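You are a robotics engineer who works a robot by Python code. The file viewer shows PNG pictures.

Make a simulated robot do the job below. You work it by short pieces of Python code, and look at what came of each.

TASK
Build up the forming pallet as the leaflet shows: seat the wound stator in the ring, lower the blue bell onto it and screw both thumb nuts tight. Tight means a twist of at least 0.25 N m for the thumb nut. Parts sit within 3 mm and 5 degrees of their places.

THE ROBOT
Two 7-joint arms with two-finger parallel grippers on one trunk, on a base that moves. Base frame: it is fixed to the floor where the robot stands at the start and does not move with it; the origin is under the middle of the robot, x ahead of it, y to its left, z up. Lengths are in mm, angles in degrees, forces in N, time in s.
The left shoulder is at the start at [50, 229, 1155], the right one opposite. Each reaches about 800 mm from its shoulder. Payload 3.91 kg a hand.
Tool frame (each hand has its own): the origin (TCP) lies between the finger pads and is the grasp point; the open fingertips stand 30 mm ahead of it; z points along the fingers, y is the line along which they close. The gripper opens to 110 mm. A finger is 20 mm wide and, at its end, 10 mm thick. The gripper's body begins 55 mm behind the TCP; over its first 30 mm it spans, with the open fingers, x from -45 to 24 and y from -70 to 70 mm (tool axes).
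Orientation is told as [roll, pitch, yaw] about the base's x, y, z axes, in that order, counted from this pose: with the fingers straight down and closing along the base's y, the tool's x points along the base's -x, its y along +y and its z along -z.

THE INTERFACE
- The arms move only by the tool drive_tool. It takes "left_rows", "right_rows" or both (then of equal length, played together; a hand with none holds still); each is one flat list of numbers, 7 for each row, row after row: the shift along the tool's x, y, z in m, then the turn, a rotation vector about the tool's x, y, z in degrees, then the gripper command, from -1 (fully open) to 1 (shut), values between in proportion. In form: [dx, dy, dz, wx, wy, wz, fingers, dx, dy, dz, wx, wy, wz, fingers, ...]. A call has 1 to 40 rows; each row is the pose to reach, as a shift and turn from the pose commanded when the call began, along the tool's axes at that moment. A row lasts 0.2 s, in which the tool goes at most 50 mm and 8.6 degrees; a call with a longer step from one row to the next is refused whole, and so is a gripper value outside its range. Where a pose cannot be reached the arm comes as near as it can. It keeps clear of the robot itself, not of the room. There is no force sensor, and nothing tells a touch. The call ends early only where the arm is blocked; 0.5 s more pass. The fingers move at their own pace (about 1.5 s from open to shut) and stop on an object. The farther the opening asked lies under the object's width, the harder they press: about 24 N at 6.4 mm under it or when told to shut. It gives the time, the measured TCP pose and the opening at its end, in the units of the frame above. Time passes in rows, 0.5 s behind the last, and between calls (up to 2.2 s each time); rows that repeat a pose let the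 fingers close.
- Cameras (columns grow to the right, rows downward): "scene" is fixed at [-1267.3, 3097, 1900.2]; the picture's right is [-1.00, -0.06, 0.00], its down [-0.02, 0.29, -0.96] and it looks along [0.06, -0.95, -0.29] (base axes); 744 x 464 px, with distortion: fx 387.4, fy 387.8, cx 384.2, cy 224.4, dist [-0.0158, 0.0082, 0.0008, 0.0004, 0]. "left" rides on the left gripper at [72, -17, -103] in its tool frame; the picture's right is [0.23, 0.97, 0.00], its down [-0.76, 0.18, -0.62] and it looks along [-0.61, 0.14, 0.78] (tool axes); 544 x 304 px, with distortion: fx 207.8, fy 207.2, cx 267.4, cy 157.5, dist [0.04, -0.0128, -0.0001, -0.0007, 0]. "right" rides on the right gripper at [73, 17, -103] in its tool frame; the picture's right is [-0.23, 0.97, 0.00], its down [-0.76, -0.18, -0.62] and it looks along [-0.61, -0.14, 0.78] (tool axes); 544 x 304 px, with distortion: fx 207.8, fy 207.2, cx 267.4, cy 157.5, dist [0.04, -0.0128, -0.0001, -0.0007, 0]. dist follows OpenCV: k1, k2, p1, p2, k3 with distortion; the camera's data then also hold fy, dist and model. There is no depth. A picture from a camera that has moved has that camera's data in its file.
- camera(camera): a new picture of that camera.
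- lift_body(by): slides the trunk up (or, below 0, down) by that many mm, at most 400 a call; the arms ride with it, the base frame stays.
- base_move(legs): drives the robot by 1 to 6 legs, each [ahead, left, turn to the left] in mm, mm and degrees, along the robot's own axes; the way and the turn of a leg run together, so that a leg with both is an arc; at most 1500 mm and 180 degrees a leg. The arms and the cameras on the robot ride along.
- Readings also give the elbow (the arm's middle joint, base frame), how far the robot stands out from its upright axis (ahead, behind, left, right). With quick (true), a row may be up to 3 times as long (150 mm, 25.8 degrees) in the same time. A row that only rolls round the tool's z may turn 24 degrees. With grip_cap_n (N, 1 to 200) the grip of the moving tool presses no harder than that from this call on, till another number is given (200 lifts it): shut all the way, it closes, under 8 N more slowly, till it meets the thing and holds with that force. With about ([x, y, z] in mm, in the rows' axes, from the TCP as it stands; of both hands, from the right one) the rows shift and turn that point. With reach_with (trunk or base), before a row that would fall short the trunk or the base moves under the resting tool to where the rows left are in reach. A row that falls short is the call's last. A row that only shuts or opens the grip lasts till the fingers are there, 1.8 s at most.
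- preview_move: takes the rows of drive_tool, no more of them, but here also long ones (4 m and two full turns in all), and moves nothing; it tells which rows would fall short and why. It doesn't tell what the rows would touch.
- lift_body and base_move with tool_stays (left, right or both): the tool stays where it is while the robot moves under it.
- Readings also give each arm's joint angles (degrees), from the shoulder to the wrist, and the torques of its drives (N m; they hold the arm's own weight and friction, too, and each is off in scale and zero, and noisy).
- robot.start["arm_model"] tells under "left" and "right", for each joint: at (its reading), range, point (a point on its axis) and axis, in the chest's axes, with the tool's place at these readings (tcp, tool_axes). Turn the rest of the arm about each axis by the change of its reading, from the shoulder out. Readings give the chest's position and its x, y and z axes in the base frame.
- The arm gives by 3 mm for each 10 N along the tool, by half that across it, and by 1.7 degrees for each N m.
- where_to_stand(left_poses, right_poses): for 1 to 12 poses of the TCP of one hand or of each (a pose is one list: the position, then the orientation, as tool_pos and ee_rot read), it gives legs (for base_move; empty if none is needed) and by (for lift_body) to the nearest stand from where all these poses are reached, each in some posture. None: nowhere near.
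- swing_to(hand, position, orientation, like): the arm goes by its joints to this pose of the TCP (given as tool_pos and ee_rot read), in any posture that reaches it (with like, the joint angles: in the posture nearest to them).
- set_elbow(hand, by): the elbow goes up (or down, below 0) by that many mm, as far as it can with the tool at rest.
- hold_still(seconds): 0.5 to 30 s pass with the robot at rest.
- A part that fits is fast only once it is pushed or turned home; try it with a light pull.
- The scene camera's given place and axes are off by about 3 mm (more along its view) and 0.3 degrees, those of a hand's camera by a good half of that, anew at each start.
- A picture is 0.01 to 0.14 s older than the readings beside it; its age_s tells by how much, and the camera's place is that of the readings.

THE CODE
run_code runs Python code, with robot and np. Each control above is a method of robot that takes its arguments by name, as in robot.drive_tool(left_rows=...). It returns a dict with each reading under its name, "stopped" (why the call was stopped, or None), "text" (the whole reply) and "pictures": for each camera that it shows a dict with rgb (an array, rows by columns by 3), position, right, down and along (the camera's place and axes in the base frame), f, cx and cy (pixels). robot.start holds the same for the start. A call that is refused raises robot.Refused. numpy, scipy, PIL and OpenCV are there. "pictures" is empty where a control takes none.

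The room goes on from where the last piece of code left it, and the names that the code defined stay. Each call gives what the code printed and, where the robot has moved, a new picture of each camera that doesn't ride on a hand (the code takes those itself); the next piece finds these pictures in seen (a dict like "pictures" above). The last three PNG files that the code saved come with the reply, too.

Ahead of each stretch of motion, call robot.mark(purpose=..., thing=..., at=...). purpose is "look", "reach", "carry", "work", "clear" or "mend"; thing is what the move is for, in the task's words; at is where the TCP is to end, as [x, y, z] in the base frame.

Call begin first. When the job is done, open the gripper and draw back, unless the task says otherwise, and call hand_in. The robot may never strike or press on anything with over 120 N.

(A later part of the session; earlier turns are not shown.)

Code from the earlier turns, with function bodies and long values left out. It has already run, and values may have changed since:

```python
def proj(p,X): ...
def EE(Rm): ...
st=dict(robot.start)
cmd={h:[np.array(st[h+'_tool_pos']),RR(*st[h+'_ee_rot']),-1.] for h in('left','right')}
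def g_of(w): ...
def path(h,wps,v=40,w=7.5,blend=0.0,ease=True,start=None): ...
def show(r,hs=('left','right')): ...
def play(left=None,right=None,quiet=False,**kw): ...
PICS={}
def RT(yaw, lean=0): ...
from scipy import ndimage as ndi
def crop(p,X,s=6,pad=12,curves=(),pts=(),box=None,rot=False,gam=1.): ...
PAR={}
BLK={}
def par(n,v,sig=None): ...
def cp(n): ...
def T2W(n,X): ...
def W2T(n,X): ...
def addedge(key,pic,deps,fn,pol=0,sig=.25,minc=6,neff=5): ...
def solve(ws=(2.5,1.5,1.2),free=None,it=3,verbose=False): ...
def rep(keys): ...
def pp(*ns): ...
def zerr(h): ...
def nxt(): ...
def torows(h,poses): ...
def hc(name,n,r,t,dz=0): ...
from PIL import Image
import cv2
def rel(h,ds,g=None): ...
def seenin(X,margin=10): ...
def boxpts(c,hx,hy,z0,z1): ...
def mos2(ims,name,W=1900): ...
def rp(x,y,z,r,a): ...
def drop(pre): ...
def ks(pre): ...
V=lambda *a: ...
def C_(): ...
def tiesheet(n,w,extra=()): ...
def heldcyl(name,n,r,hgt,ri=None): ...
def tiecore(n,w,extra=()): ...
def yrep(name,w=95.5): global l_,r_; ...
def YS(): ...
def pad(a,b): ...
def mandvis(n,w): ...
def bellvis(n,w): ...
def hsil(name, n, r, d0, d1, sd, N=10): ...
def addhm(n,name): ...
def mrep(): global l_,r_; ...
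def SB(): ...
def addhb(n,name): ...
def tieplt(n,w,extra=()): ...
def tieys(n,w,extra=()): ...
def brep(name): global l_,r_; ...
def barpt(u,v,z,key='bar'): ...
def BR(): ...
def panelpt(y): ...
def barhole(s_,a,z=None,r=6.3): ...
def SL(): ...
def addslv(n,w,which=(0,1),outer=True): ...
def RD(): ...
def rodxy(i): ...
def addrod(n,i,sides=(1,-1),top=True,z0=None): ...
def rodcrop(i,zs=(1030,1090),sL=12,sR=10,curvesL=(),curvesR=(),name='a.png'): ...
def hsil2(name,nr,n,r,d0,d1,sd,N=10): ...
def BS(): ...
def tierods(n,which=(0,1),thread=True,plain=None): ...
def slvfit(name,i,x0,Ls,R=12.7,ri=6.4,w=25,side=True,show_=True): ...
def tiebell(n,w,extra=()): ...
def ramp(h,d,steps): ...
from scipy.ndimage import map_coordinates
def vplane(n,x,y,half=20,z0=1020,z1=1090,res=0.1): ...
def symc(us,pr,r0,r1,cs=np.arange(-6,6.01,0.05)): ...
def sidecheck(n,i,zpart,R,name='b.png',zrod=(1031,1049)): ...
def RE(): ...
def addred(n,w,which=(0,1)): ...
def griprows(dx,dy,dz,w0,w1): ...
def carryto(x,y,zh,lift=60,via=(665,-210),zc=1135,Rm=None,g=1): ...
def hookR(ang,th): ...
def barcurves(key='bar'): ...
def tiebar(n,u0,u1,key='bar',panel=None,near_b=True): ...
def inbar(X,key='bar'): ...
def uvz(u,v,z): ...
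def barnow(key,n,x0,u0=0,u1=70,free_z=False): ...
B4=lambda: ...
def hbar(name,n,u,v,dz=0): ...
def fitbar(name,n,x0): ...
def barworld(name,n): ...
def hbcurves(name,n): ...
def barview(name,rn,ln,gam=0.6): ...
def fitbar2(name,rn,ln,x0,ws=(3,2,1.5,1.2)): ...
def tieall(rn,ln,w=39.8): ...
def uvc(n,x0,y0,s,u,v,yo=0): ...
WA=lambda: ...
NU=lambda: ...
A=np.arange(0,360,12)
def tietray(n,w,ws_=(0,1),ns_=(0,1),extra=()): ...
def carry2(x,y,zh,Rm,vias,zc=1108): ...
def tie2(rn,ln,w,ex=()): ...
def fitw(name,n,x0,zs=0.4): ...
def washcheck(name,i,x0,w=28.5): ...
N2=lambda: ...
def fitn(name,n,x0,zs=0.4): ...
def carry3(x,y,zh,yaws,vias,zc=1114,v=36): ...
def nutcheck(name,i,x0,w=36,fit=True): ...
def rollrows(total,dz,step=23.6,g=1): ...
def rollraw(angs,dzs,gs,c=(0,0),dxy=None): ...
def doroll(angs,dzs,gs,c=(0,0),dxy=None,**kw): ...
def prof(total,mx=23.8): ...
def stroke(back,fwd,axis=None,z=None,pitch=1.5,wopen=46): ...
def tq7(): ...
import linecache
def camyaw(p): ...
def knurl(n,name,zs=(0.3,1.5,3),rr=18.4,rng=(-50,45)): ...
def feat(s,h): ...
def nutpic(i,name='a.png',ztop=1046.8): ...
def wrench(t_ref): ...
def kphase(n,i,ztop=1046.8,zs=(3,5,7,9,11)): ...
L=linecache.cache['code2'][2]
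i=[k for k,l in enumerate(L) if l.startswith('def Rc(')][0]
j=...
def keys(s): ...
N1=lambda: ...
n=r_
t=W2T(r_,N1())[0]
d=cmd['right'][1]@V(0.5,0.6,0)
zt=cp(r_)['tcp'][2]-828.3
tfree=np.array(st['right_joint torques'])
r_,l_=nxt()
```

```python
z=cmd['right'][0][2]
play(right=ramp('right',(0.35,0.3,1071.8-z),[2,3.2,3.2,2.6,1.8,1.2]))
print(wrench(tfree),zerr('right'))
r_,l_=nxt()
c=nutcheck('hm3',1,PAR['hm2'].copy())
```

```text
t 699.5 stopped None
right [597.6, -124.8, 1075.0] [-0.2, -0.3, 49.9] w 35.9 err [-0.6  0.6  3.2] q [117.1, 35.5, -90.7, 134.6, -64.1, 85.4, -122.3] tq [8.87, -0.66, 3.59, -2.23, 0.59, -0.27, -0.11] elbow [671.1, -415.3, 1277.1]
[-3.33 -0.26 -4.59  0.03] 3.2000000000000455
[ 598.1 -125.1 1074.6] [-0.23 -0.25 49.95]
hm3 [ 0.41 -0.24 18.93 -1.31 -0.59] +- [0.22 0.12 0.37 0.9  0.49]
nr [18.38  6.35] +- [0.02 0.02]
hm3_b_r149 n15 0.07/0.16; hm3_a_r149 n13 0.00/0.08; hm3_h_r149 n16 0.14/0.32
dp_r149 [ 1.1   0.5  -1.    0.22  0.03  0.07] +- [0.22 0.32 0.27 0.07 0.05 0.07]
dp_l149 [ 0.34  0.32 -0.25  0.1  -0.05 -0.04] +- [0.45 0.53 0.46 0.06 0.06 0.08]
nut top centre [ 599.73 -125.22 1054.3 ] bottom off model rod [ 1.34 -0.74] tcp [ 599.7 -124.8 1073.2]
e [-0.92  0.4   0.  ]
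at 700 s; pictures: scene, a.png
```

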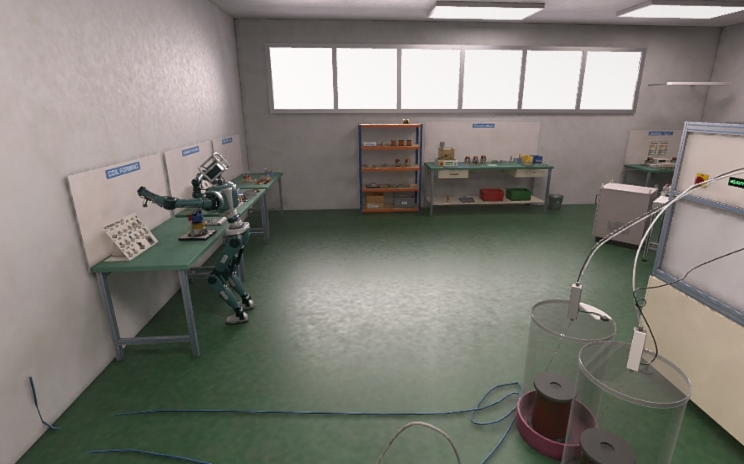

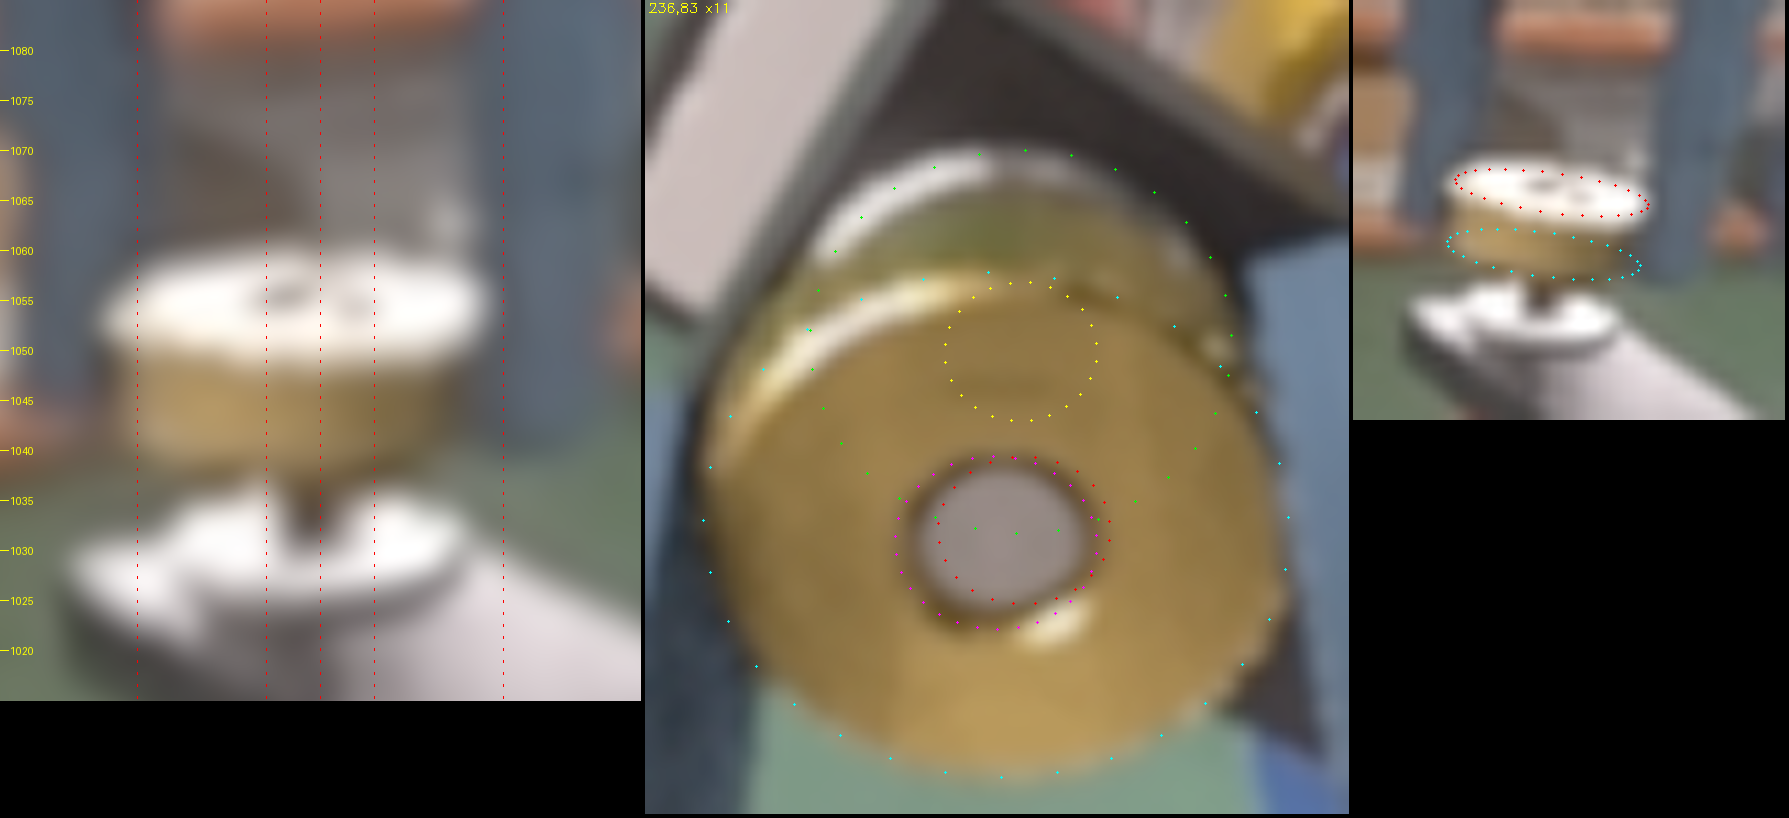

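```python
robot.mark(purpose='work',thing='second thumb nut',at=[598.8,-125.4,1065])
AX=(598.8,-125.4)
a=prof(270); d=np.array(AX)-cmd['right'][0][:2]
print(robot.preview_move(right_rows=rollraw(a,1.0*a/270,[1]*len(a))[0])['text'])
r=doroll(a,1.0*a/270,[1]*len(a),dxy=[tuple(d*min(1,k/3)) for k in range(1,len(a)+1)])
r_,l_=nxt()
c=nutcheck('hm4',1,PAR['hm3'].copy())
```

```text
every row is in reach
t 702.6 stopped None
right [598.0, -125.2, 1071.9] [-0.2, 0.0, 139.6] w 35.8 err [-0.8  0.2  1.1] q [150.1, 26.7, -122.5, 134.5, -46.9, 60.0, 129.9] tq [7.98, -0.85, 2.23, -4.11, 0.26, 0.06, -0.04] elbow [579.8, -388.0, 1399.1]
[ 598.1 -125.2 1072.3] [ -0.26   0.17 139.64]
hm4 [ 0.56 -0.1  18.71  0.58 -0.99] +- [0.21 0.1  0.36 0.8  0.5 ]
nr [18.38  6.36] +- [0.02 0.02]
hm4_b_r150 n15 0.07/0.15; hm4_a_r150 n18 -0.12/0.22; hm4_h_r150 n17 -0.10/0.17
dp_r150 [ 0.12  0.86 -0.98  0.15  0.18 -0.16] +- [0.27 0.32 0.26 0.07 0.06 0.07]
dp_l150 [ 0.38  0.32 -0.24  0.1  -0.04 -0.04] +- [0.45 0.53 0.46 0.06 0.06 0.08]
nut top centre [ 598.98 -124.56 1052.96] bottom off model rod [ 0.65 -0.15] tcp [ 598.4 -124.3 1071.7]
e [-0.92  0.4   0.  ]
at 703 s; pictures: scene, a.png
```

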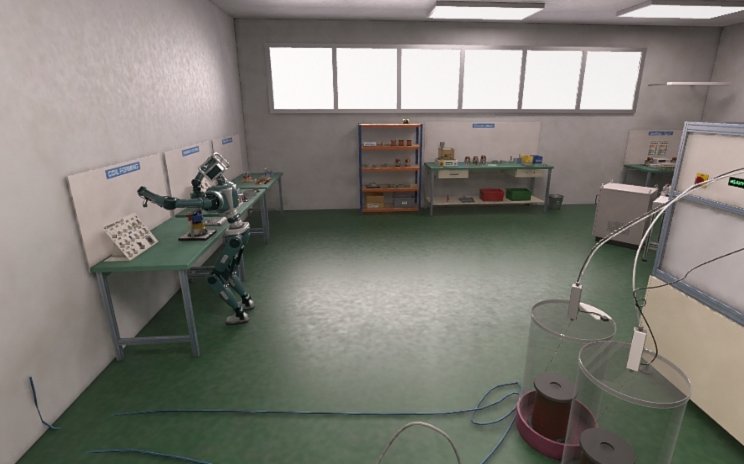

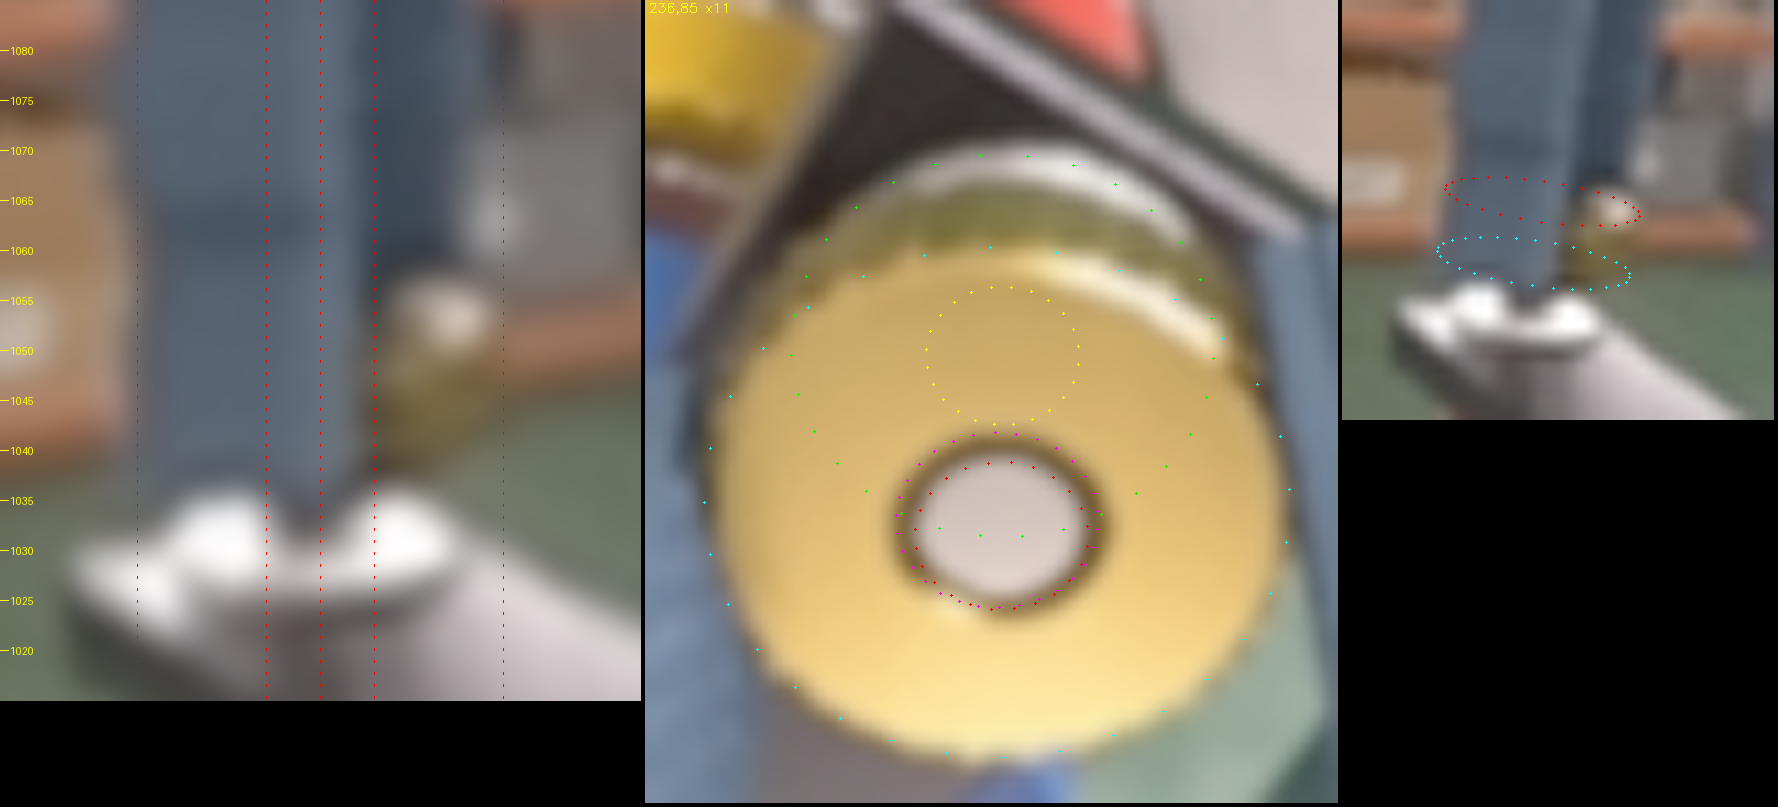

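```python
for k,z in enumerate((1070.9,1069.4,1067.9,1066.4)):
    r=stroke(270,270,axis=AX,z=z,pitch=2.0)
    r_,l_=nxt()
    c=nutcheck(f'hm{5+k}',1,[0.7,0.1,18.6,0,0])
    if r['stopped'] or tq7()>0.03 or c[2]>z-17.6: print('stop'); break
```

```text
t 709.6 stopped None
right [598.9, -126.1, 1069.0] [-0.1, 0.0, 139.7] w 36.0 err [ 0.1 -0.7 -0.4] q [148.5, 27.3, -121.4, 134.7, -48.4, 60.7, 131.2] tq [8.9, -0.79, 3.11, -3.71, 0.67, -0.11, -0.04] elbow [586.7, -392.7, 1393.4]
[ 598.7 -125.1 1069.5] [-1.7000e-01  1.2000e-01  1.3974e+02]
hm5 [-0.25 -0.14 18.25  1.   -1.49] +- [0.22 0.11 0.36 0.82 0.52]
nr [18.38  6.35] +- [0.02 0.02]
hm5_b_r151 n15 -0.18/0.19; hm5_a_r151 n18 -0.14/0.37; hm5_h_r151 n20 0.23/0.32
dp_r151 [ 0.73 -0.05 -1.6  -0.02  0.25 -0.16] +- [0.26 0.33 0.26 0.07 0.06 0.07]
dp_l151 [-0.18 -1.29  0.75 -0.09 -0.   -0.01] +- [0.45 0.53 0.46 0.06 0.06 0.08]
nut top centre [ 599.13 -123.81 1050.1 ] bottom off model rod [0.72 0.74] tcp [ 599.2 -124.1 1068.4]
e [-0.92  0.4   0.  ]
t 716.6 stopped None
right [597.3, -124.8, 1068.4] [-0.1, -0.1, 139.8] w 35.4 err [-1.5  0.6  0.5] q [148.4, 27.2, -121.5, 134.8, -48.4, 60.4, 131.1] tq [8.7, -0.11, 3.4, -3.86, 0.48, 0.14, -0.09] elbow [585.9, -392.6, 1397.0]
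[ 598.1 -124.8 1069.1] [-1.7000e-01  1.0000e-02  1.3986e+02]
hm6 [ 0.59 -0.09 18.24  0.84 -1.53] +- [0.21 0.1  0.36 0.79 0.5 ]
nr [18.39  6.36] +- [0.02 0.02]
hm6_b_r152 n15 -0.02/0.12; hm6_a_r152 n17 -0.12/0.23; hm6_h_r152 n22 -0.12/0.19
dp_r152 [-0.61  0.53 -1.91  0.06  0.1  -0.16] +- [0.26 0.32 0.26 0.07 0.06 0.07]
dp_l152 [-0.13 -1.27  0.8  -0.1  -0.01 -0.01] +- [0.45 0.53 0.46 0.06 0.06 0.08]
nut top centre [ 598.77 -124.44 1049.58] bottom off model rod [0.34 0.13] tcp [ 598.2 -124.2 1067.8]
e [-0.92  0.4   0.  ]
t 723.7 stopped None
right [597.6, -124.8, 1066.8] [0.1, 0.2, 140.1] w 36.1 err [-1.2  0.6  0.4] q [146.9, 27.6, -120.5, 134.8, -49.7, 61.3, 132.1] tq [9.41, -0.63, 3.21, -4.29, 0.1, -0.1, -0.05] elbow [590.3, -393.4, 1391.5]
[ 597.9 -124.8 1066.9] [1.0000e-02 1.8000e-01 1.4006e+02]
hm7 [-0.08 -0.27 18.14  1.   -1.95] +- [0.22 0.11 0.36 0.81 0.51]
nr [18.39  6.37] +- [0.01 0.02]
hm7_b_r153 n15 -0.12/0.15; hm7_a_r153 n17 -0.15/0.30; hm7_h_r153 n16 -0.29/0.41
dp_r153 [ 0.63  1.16 -1.39 -0.13  0.12 -0.12] +- [0.26 0.32 0.26 0.07 0.06 0.07]
dp_l153 [-0.17 -1.22  0.76 -0.09  0.   -0.01] +- [0.45 0.53 0.46 0.06 0.06 0.08]
nut top centre [ 598.97 -123.37 1047.49] bottom off model rod [0.45 1.22] tcp [ 598.8 -123.6 1065.6]
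e [-0.92  0.4   0.  ]
t 730.5 stopped None
right [599.7, -125.4, 1065.3] [0.0, 0.3, 140.0] w 34.8 err [0.9 0.  0.4] q [146.5, 27.7, -120.4, 135.0, -50.4, 61.2, 132.7] tq [8.98, -0.62, 3.31, -3.67, 0.59, -0.12, -0.06] elbow [593.8, -397.3, 1387.3]
[ 599.5 -125.1 1065.4] [-1.2000e-01  3.0000e-01  1.4001e+02]
hm8 [-0.66 -0.66 18.36 -0.41 -1.4 ] +- [0.22 0.1  0.36 0.83 0.5 ]
nr [18.39  6.37] +- [0.01 0.02]
hm8_b_r154 n15 -0.02/0.08; hm8_a_r154 n16 -0.20/0.31; hm8_h_r154 n12 0.11/0.19
dp_r154 [ 0.24  0.68 -1.12 -0.11  0.18 -0.14] +- [0.25 0.32 0.26 0.07 0.06 0.07]
dp_l154 [-0.15 -1.19  0.75 -0.09 -0.01 -0.01] +- [0.45 0.52 0.46 0.06 0.06 0.08]
nut top centre [ 599.5  -123.21 1046.12] bottom off model rod [0.89 0.99] tcp [ 599.5 -124.1 1064.5]
e [-0.92  0.4   0.  ]
at 730 s; pictures: scene, a.png
```

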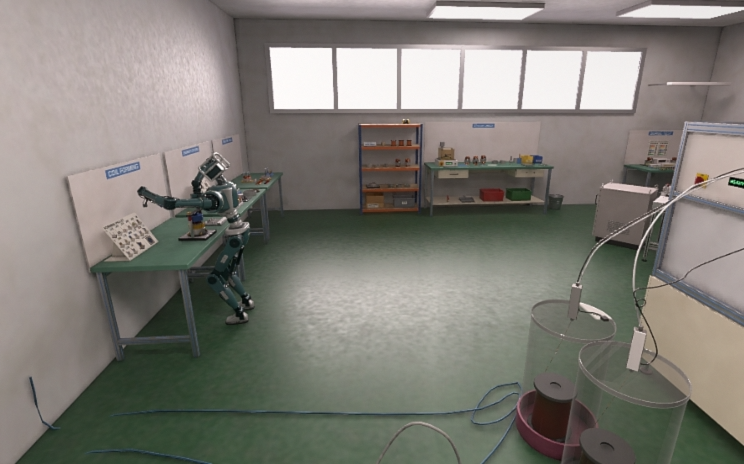

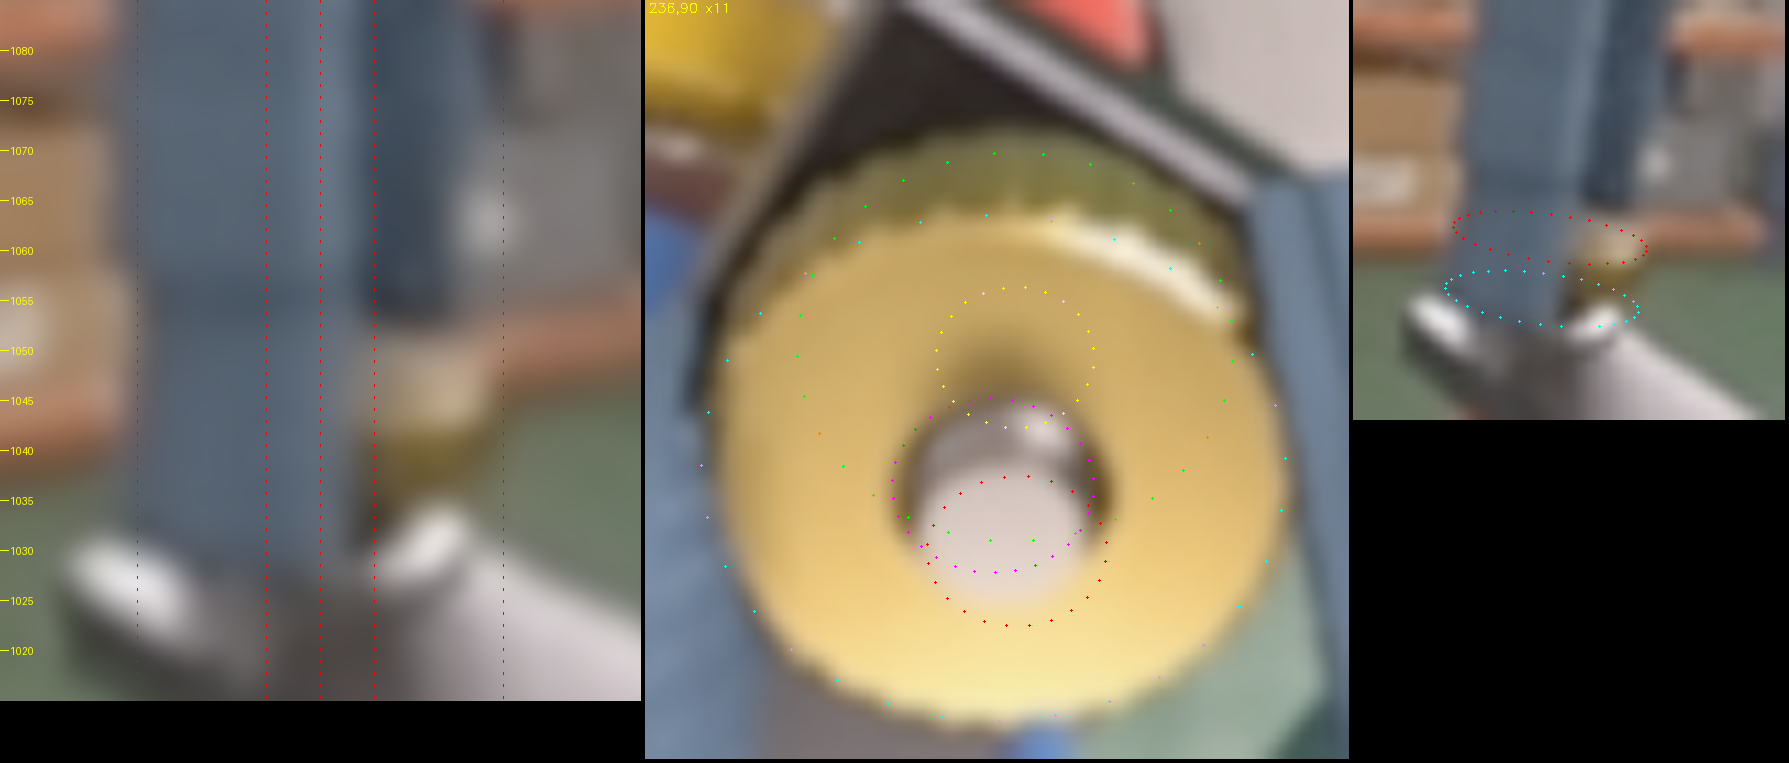

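```python
ims=[]
for n,nm in(('r130','hn9'),('r131','hn10'),('r132','hn11'),('r152','hm6'),('r153','hm7'),('r154','hm8')):
    xs=np.arange(-22,22,0.1); ys=np.arange(-8,8,0.1)
    Xt=PAR[nm][:3]+np.stack([np.repeat(-xs[:,None],len(ys),1),np.repeat(ys[None],len(xs),0),np.zeros((len(xs),len(ys)))],-1).reshape(-1,3)
    uv=proj(cp(n),T2W(n,Xt)); im=PICS[n]['rgb'].astype(float)
    o=np.stack([map_coordinates(im[...,c],[uv[:,1],uv[:,0]],order=3) for c in range(3)],-1).reshape(len(xs),len(ys),3)
    pr=o[:,60:100].mean(1); b=pr[:,2]/pr[:,0]; g=np.gradient(ndi.gaussian_filter1d(b,3))
    m=(xs>3)&(xs<14); e1=xs[m][np.argmin(g[m])]
    m=(xs>15); e2=xs[m][np.argmax(np.abs(g[m]))]
    print(n,'rod far edge',round(e1,2),'nut far edge',round(e2,2),'diff',round(e2-e1,2))
    ims.append(cv2.resize(np.clip(o,0,255).astype(np.uint8),None,fx=1.8,fy=1.8))
mos2(ims,'a.png')
```

```text
r130 rod far edge 8.2 nut far edge 19.7 diff 11.5
r131 rod far edge 9.3 nut far edge 19.7 diff 10.4
r132 rod far edge 9.6 nut far edge 20.1 diff 10.5
r152 rod far edge 7.0 nut far edge 19.8 diff 12.8
r153 rod far edge 8.2 nut far edge 20.0 diff 11.8
r154 rod far edge 8.7 nut far edge 19.9 diff 11.2
at 730 s; pictures: a.png
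```

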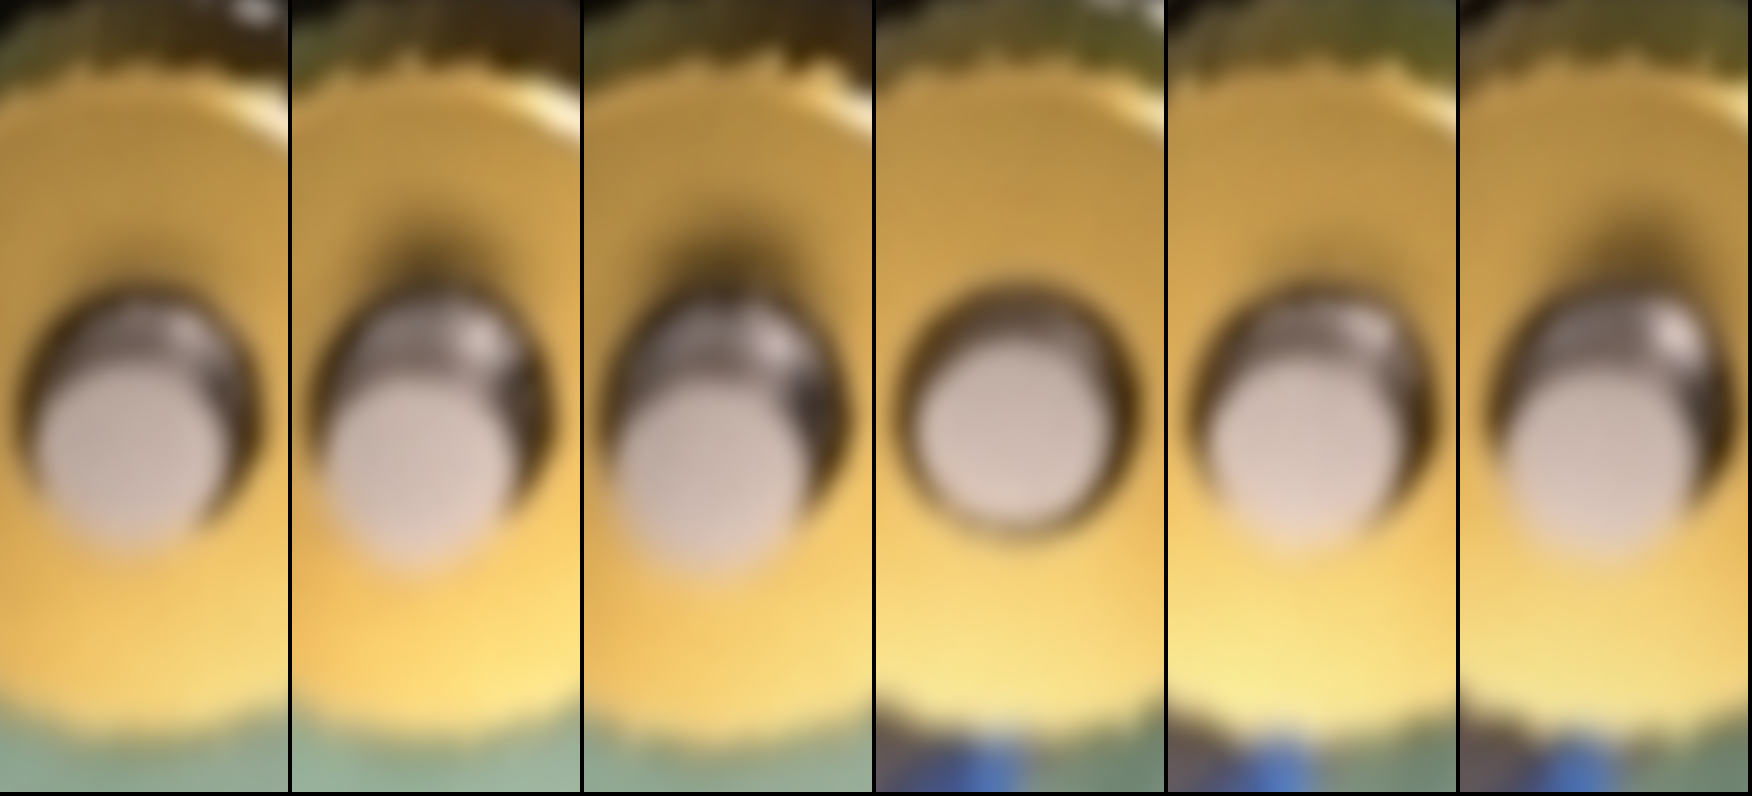

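```python
def hphase(n,nm):
    t=np.arange(-48,44,0.5); im=PICS[n]['rgb'].astype(float).mean(2); out=[]
    for dz in(1.5,11,12.5):
        uv=proj(cp(n),hc(nm,n,18.4,t,dz)); s=np.log(map_coordinates(im,[uv[:,1],uv[:,0]],order=3)+5); s-=ndi.gaussian_filter1d(s,14)
        v=np.sum(s*np.hanning(len(s))*np.exp(-1j*30*np.radians(t))); out.append((float(round(abs(v),1)),float(round(np.degrees(np.angle(v))/30,1))))
    return out
import io,contextlib
LOG=[]
def look(tag):
    global r_,l_
    with contextlib.redirect_stdout(io.StringIO()):
        r_,l_=nxt(); fitn('hx'+r_,r_,[0.2,-0.1,18.4,0,0])
    e=(st['right_ee_rot'][2]-EE(cmd['right'][1])[2]+180)%360-180
    print(tag,r_,'tq',round(tq7()+0.085,2),'lag',round(e,2),'w',st['right_width'],'knurl',hphase(r_,'hx'+r_))
with contextlib.redirect_stdout(io.StringIO()): r=stroke(270,90,axis=(599.0,-125.3),z=1064.9,pitch=1.6)
done=90; look(done)
while tq7()<0.0 and done<270 and not r['stopped']:
    with contextlib.redirect_stdout(io.StringIO()): r=doroll([9,18],[0.04,0.08],[1,1])
    done+=18; look(done)
show(r,['right'])
```

```text
90 r155 tq 0.16 lag 0.0 w 36.4 knurl [(4.4, -5.6), (2.6, -5.9), (2.8, -5.5)]
t 736.0 stopped None
right [596.7, -125.4, 1065.5] [0.0, 0.1, -40.0] w 36.4 err [-2.3 -0.1  1. ] q [117.4, 35.3, -93.2, 135.1, -65.1, 83.4, -32.6] tq [11.34, 0.52, 3.7, -3.12, 0.27, 0.3, 0.07] elbow [671.7, -416.1, 1280.3]
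at 736 s; pictures: scene
```

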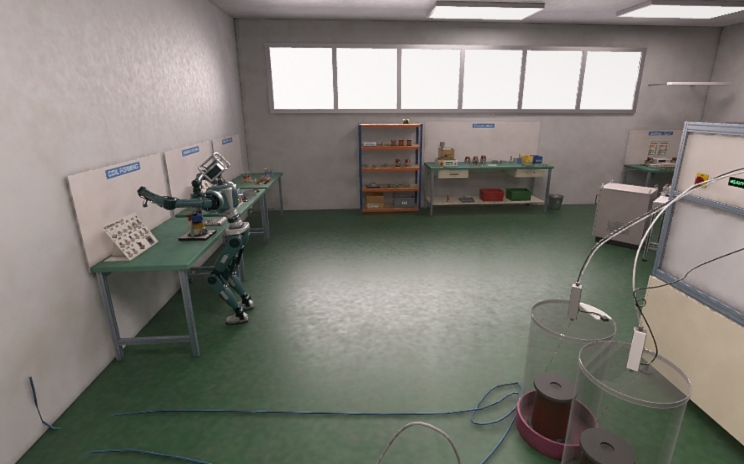

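```python
for k in range(7):
    with contextlib.redirect_stdout(io.StringIO()): r=doroll([3,4],[0,0],[1,1])
    done+=4; look(done)
show(r,['right'])
```

```text
94 r156 tq 0.18 lag 0.1 w 36.4 knurl [(7.4, 4.7), (3.5, 4.0), (3.0, 4.4)]
98 r157 tq 0.17 lag 0.6 w 36.4 knurl [(3.7, -4.8), (2.5, -4.9), (2.8, -4.8)]
102 r158 tq 0.12 lag 0.2 w 36.0 knurl [(6.2, 0.0), (3.5, -0.8), (3.9, -0.5)]
106 r159 tq 0.08 lag 0.5 w 36.1 knurl [(4.6, 4.2), (3.1, 3.1), (3.6, 3.4)]
110 r160 tq 0.03 lag 0.0 w 35.5 knurl [(4.9, -4.8), (3.2, -3.2), (3.1, -2.9)]
114 r161 tq 0.22 lag 0.7 w 34.8 knurl [(3.6, -0.4), (2.9, -0.8), (3.4, -0.2)]
118 r162 tq 0.23 lag 0.7 w 34.9 knurl [(8.2, 0.9), (2.9, 0.9), (4.1, 1.3)]
t 740.3 stopped None
right [598.0, -124.8, 1065.4] [0.1, 0.0, -67.3] w 34.9 err [-1.   0.5  0.9] q [121.4, 35.1, -96.7, 135.0, -63.5, 80.8, -6.9] tq [10.38, -0.04, 4.14, -3.73, 0.12, -0.23, 0.15] elbow [662.6, -415.6, 1296.6]
at 740 s; pictures: scene
```

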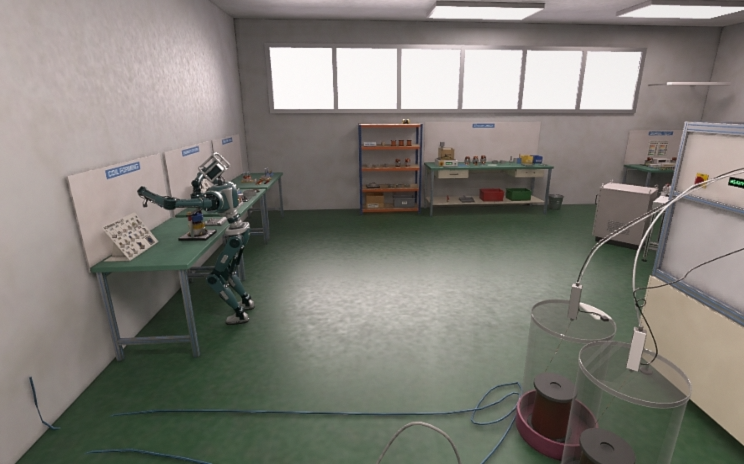

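```python
for k in range(6):
    with contextlib.redirect_stdout(io.StringIO()): r=doroll([2.3,3],[0,0],[1,1])
    done+=3; look(done)
    if st['right_width']>35.9: break
show(r,['right'])
```

```text
121 r163 tq 0.28 lag 0.7 w 34.9 knurl [(7.5, 0.2), (3.5, 0.6), (4.6, 0.9)]
124 r164 tq 0.32 lag 0.9 w 34.7 knurl [(6.7, 0.7), (3.4, 0.0), (3.9, 0.6)]
127 r165 tq 0.35 lag 0.7 w 34.7 knurl [(8.1, 1.1), (3.7, 1.1), (4.0, 1.6)]
130 r166 tq 0.39 lag 1.2 w 34.7 knurl [(7.0, 2.4), (3.2, 2.5), (3.7, 2.8)]
133 r167 tq 0.43 lag 0.9 w 34.7 knurl [(7.5, 2.6), (3.2, 2.7), (3.5, 3.2)]
136 r168 tq 0.36 lag 1.2 w 35.3 knurl [(8.1, 2.8), (4.4, 2.9), (5.2, 3.3)]
t 743.9 stopped None
right [597.9, -124.8, 1065.3] [0.1, 0.0, -84.8] w 35.3 err [-1.1  0.5  0.8] q [123.2, 34.9, -98.4, 135.0, -62.9, 79.3, 10.0] tq [10.91, -0.5, 3.74, -4.14, 0.28, -0.18, 0.27] elbow [658.6, -417.8, 1300.8]
at 744 s; pictures: scene
```

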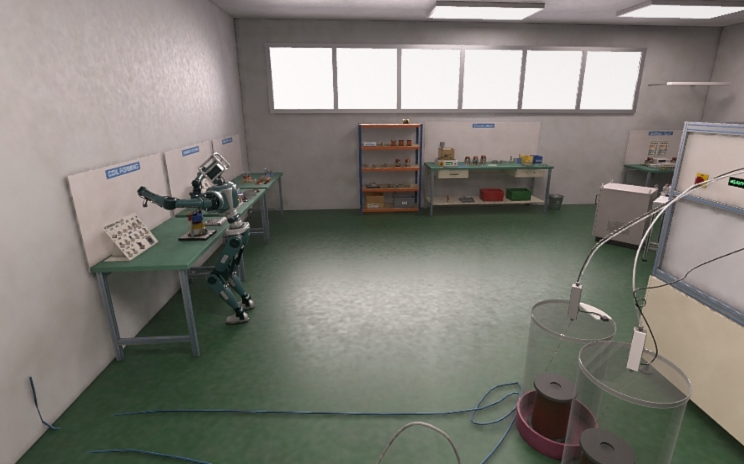

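```python
robot.mark(purpose='clear',thing='second thumb nut',at=[610,-240,1140])
Rq=cmd['right'][1]; pq=cmd['right'][0].copy()
rows=rel('right',[(0,0,0,g_of(50)),(0,0,10,g_of(60)),(0,0,32,g_of(75))])
rows+=path('right',[(pq+V(2,-8,60),Rq,-1.),(V(615,-240,1140),Rq,-1.)],v=32,blend=20,start=rows[-1])
print(robot.preview_move(right_rows=torows('right',rows))['text'])
play(right=rows)
r_,l_=nxt()
tie2(None,l_,110)
Image.fromarray(PICS[l_]['rgb'][::-1,::-1]).resize((1632,912),Image.LANCZOS).save('b.png')
cv_=[]
for i in(0,1):
    x,y=rodxy(i); cv_+=[np.vstack([rp(x,y,1046.8,18.3,A),rp(x,y,1029.3,15,A),rp(x,y,RD()[4],5.4,A[::2])])]
B=boxpts((590,-25),75,125,900,1060)
mos2([crop(cp(l_),B,s=7,pad=4,rot=True,gam=0.75),crop(cp(l_),B,s=7,pad=4,rot=True,gam=0.75,curves=cv_)],'a.png')
print(st['left_width'],st['right_width'])
```

```text
every row is in reach
t 746.3 stopped None
right [613.0, -241.0, 1140.4] [0.1, 0.3, -85.8] w 109.5 err [-2.  -1.   0.4] q [131.0, 61.5, -91.7, 134.9, -51.6, 99.6, -8.0] tq [8.28, -3.35, 3.77, -4.98, 0.03, -0.06, -0.06] elbow [578.9, -532.9, 1269.8]
[ 613.9 -241.  1140.8] [ 4.000e-02  3.300e-01 -8.573e+01]
dp_l169 [ 0.45  0.32  0.48 -0.01  0.02 -0.04] +- [0.45 0.53 0.46 0.06 0.06 0.08]
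scaled 0.8907788719785139
107.5 109.5
at 746 s; pictures: scene, b.png, a.png
```

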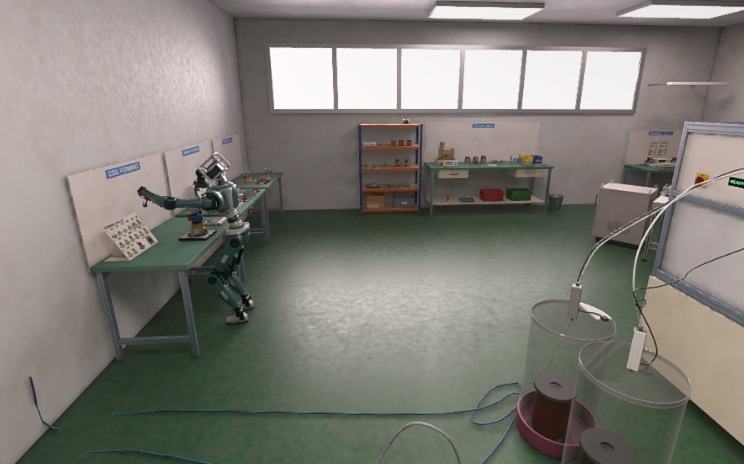

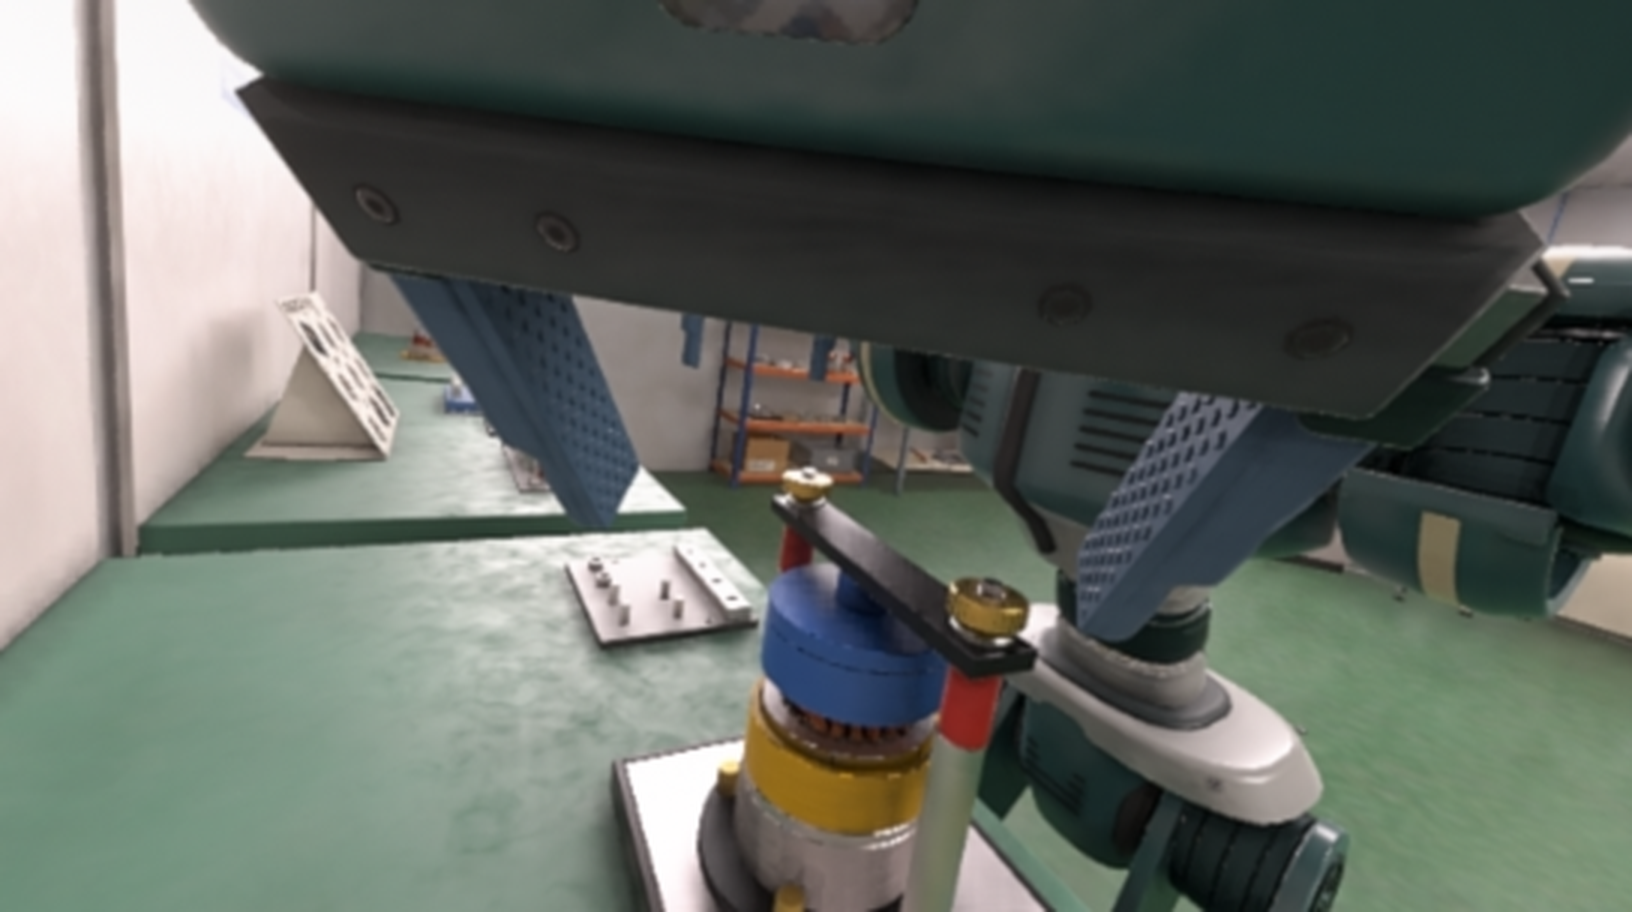

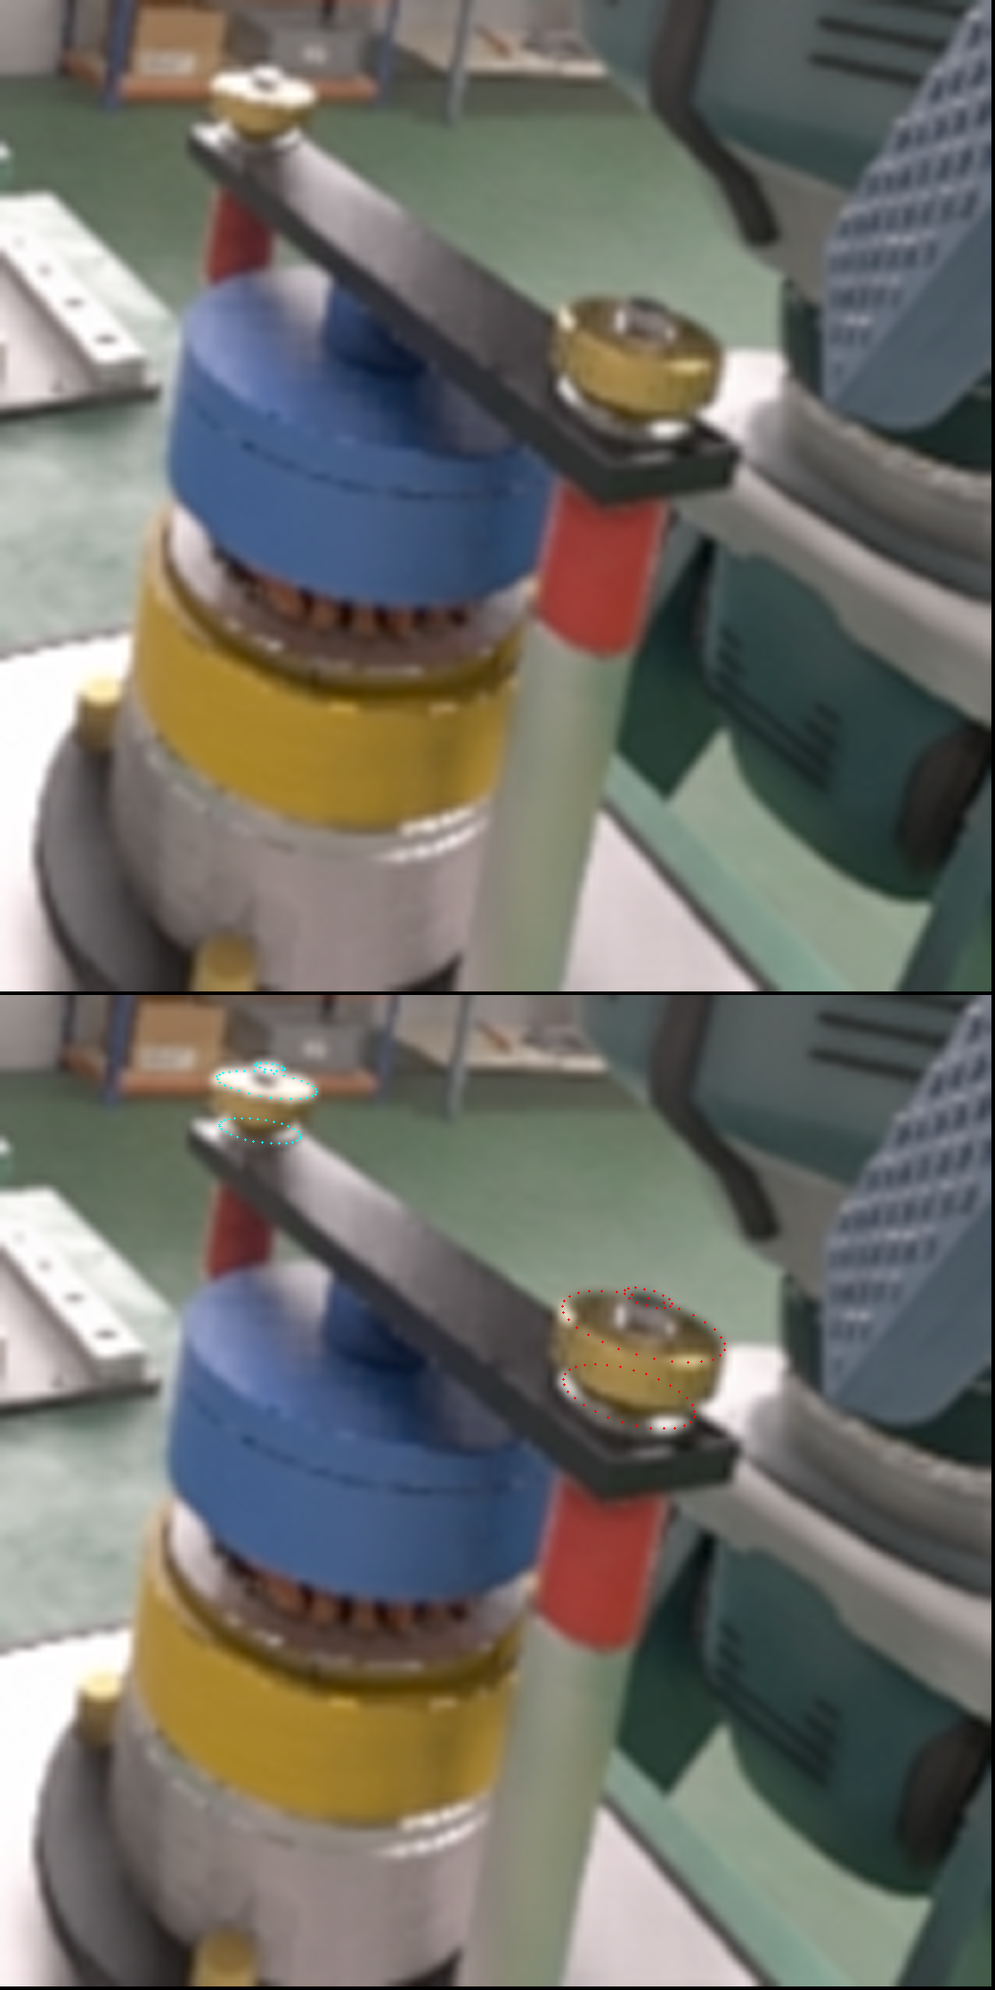

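```python
o=sorted(seenin(V(870,345,920)),key=lambda x:x[2]); print(o[:8])
ims=[np.array(Image.fromarray(PICS[n]['rgb']).resize((1632,912),Image.LANCZOS)) for n,_,_ in o[:2]]
mos2(ims,'a.png')
```

```text
[('l3', [395, 41], 267), ('l2', [263, 100], 291), ('l1', [272, 151], 434), ('r130', [10, 150], 492), ('r129', [12, 150], 493), ('r128', [12, 148], 494), ('r127', [14, 148], 495), ('r133', [48, 180], 500)]
at 746 s; pictures: a.png
```

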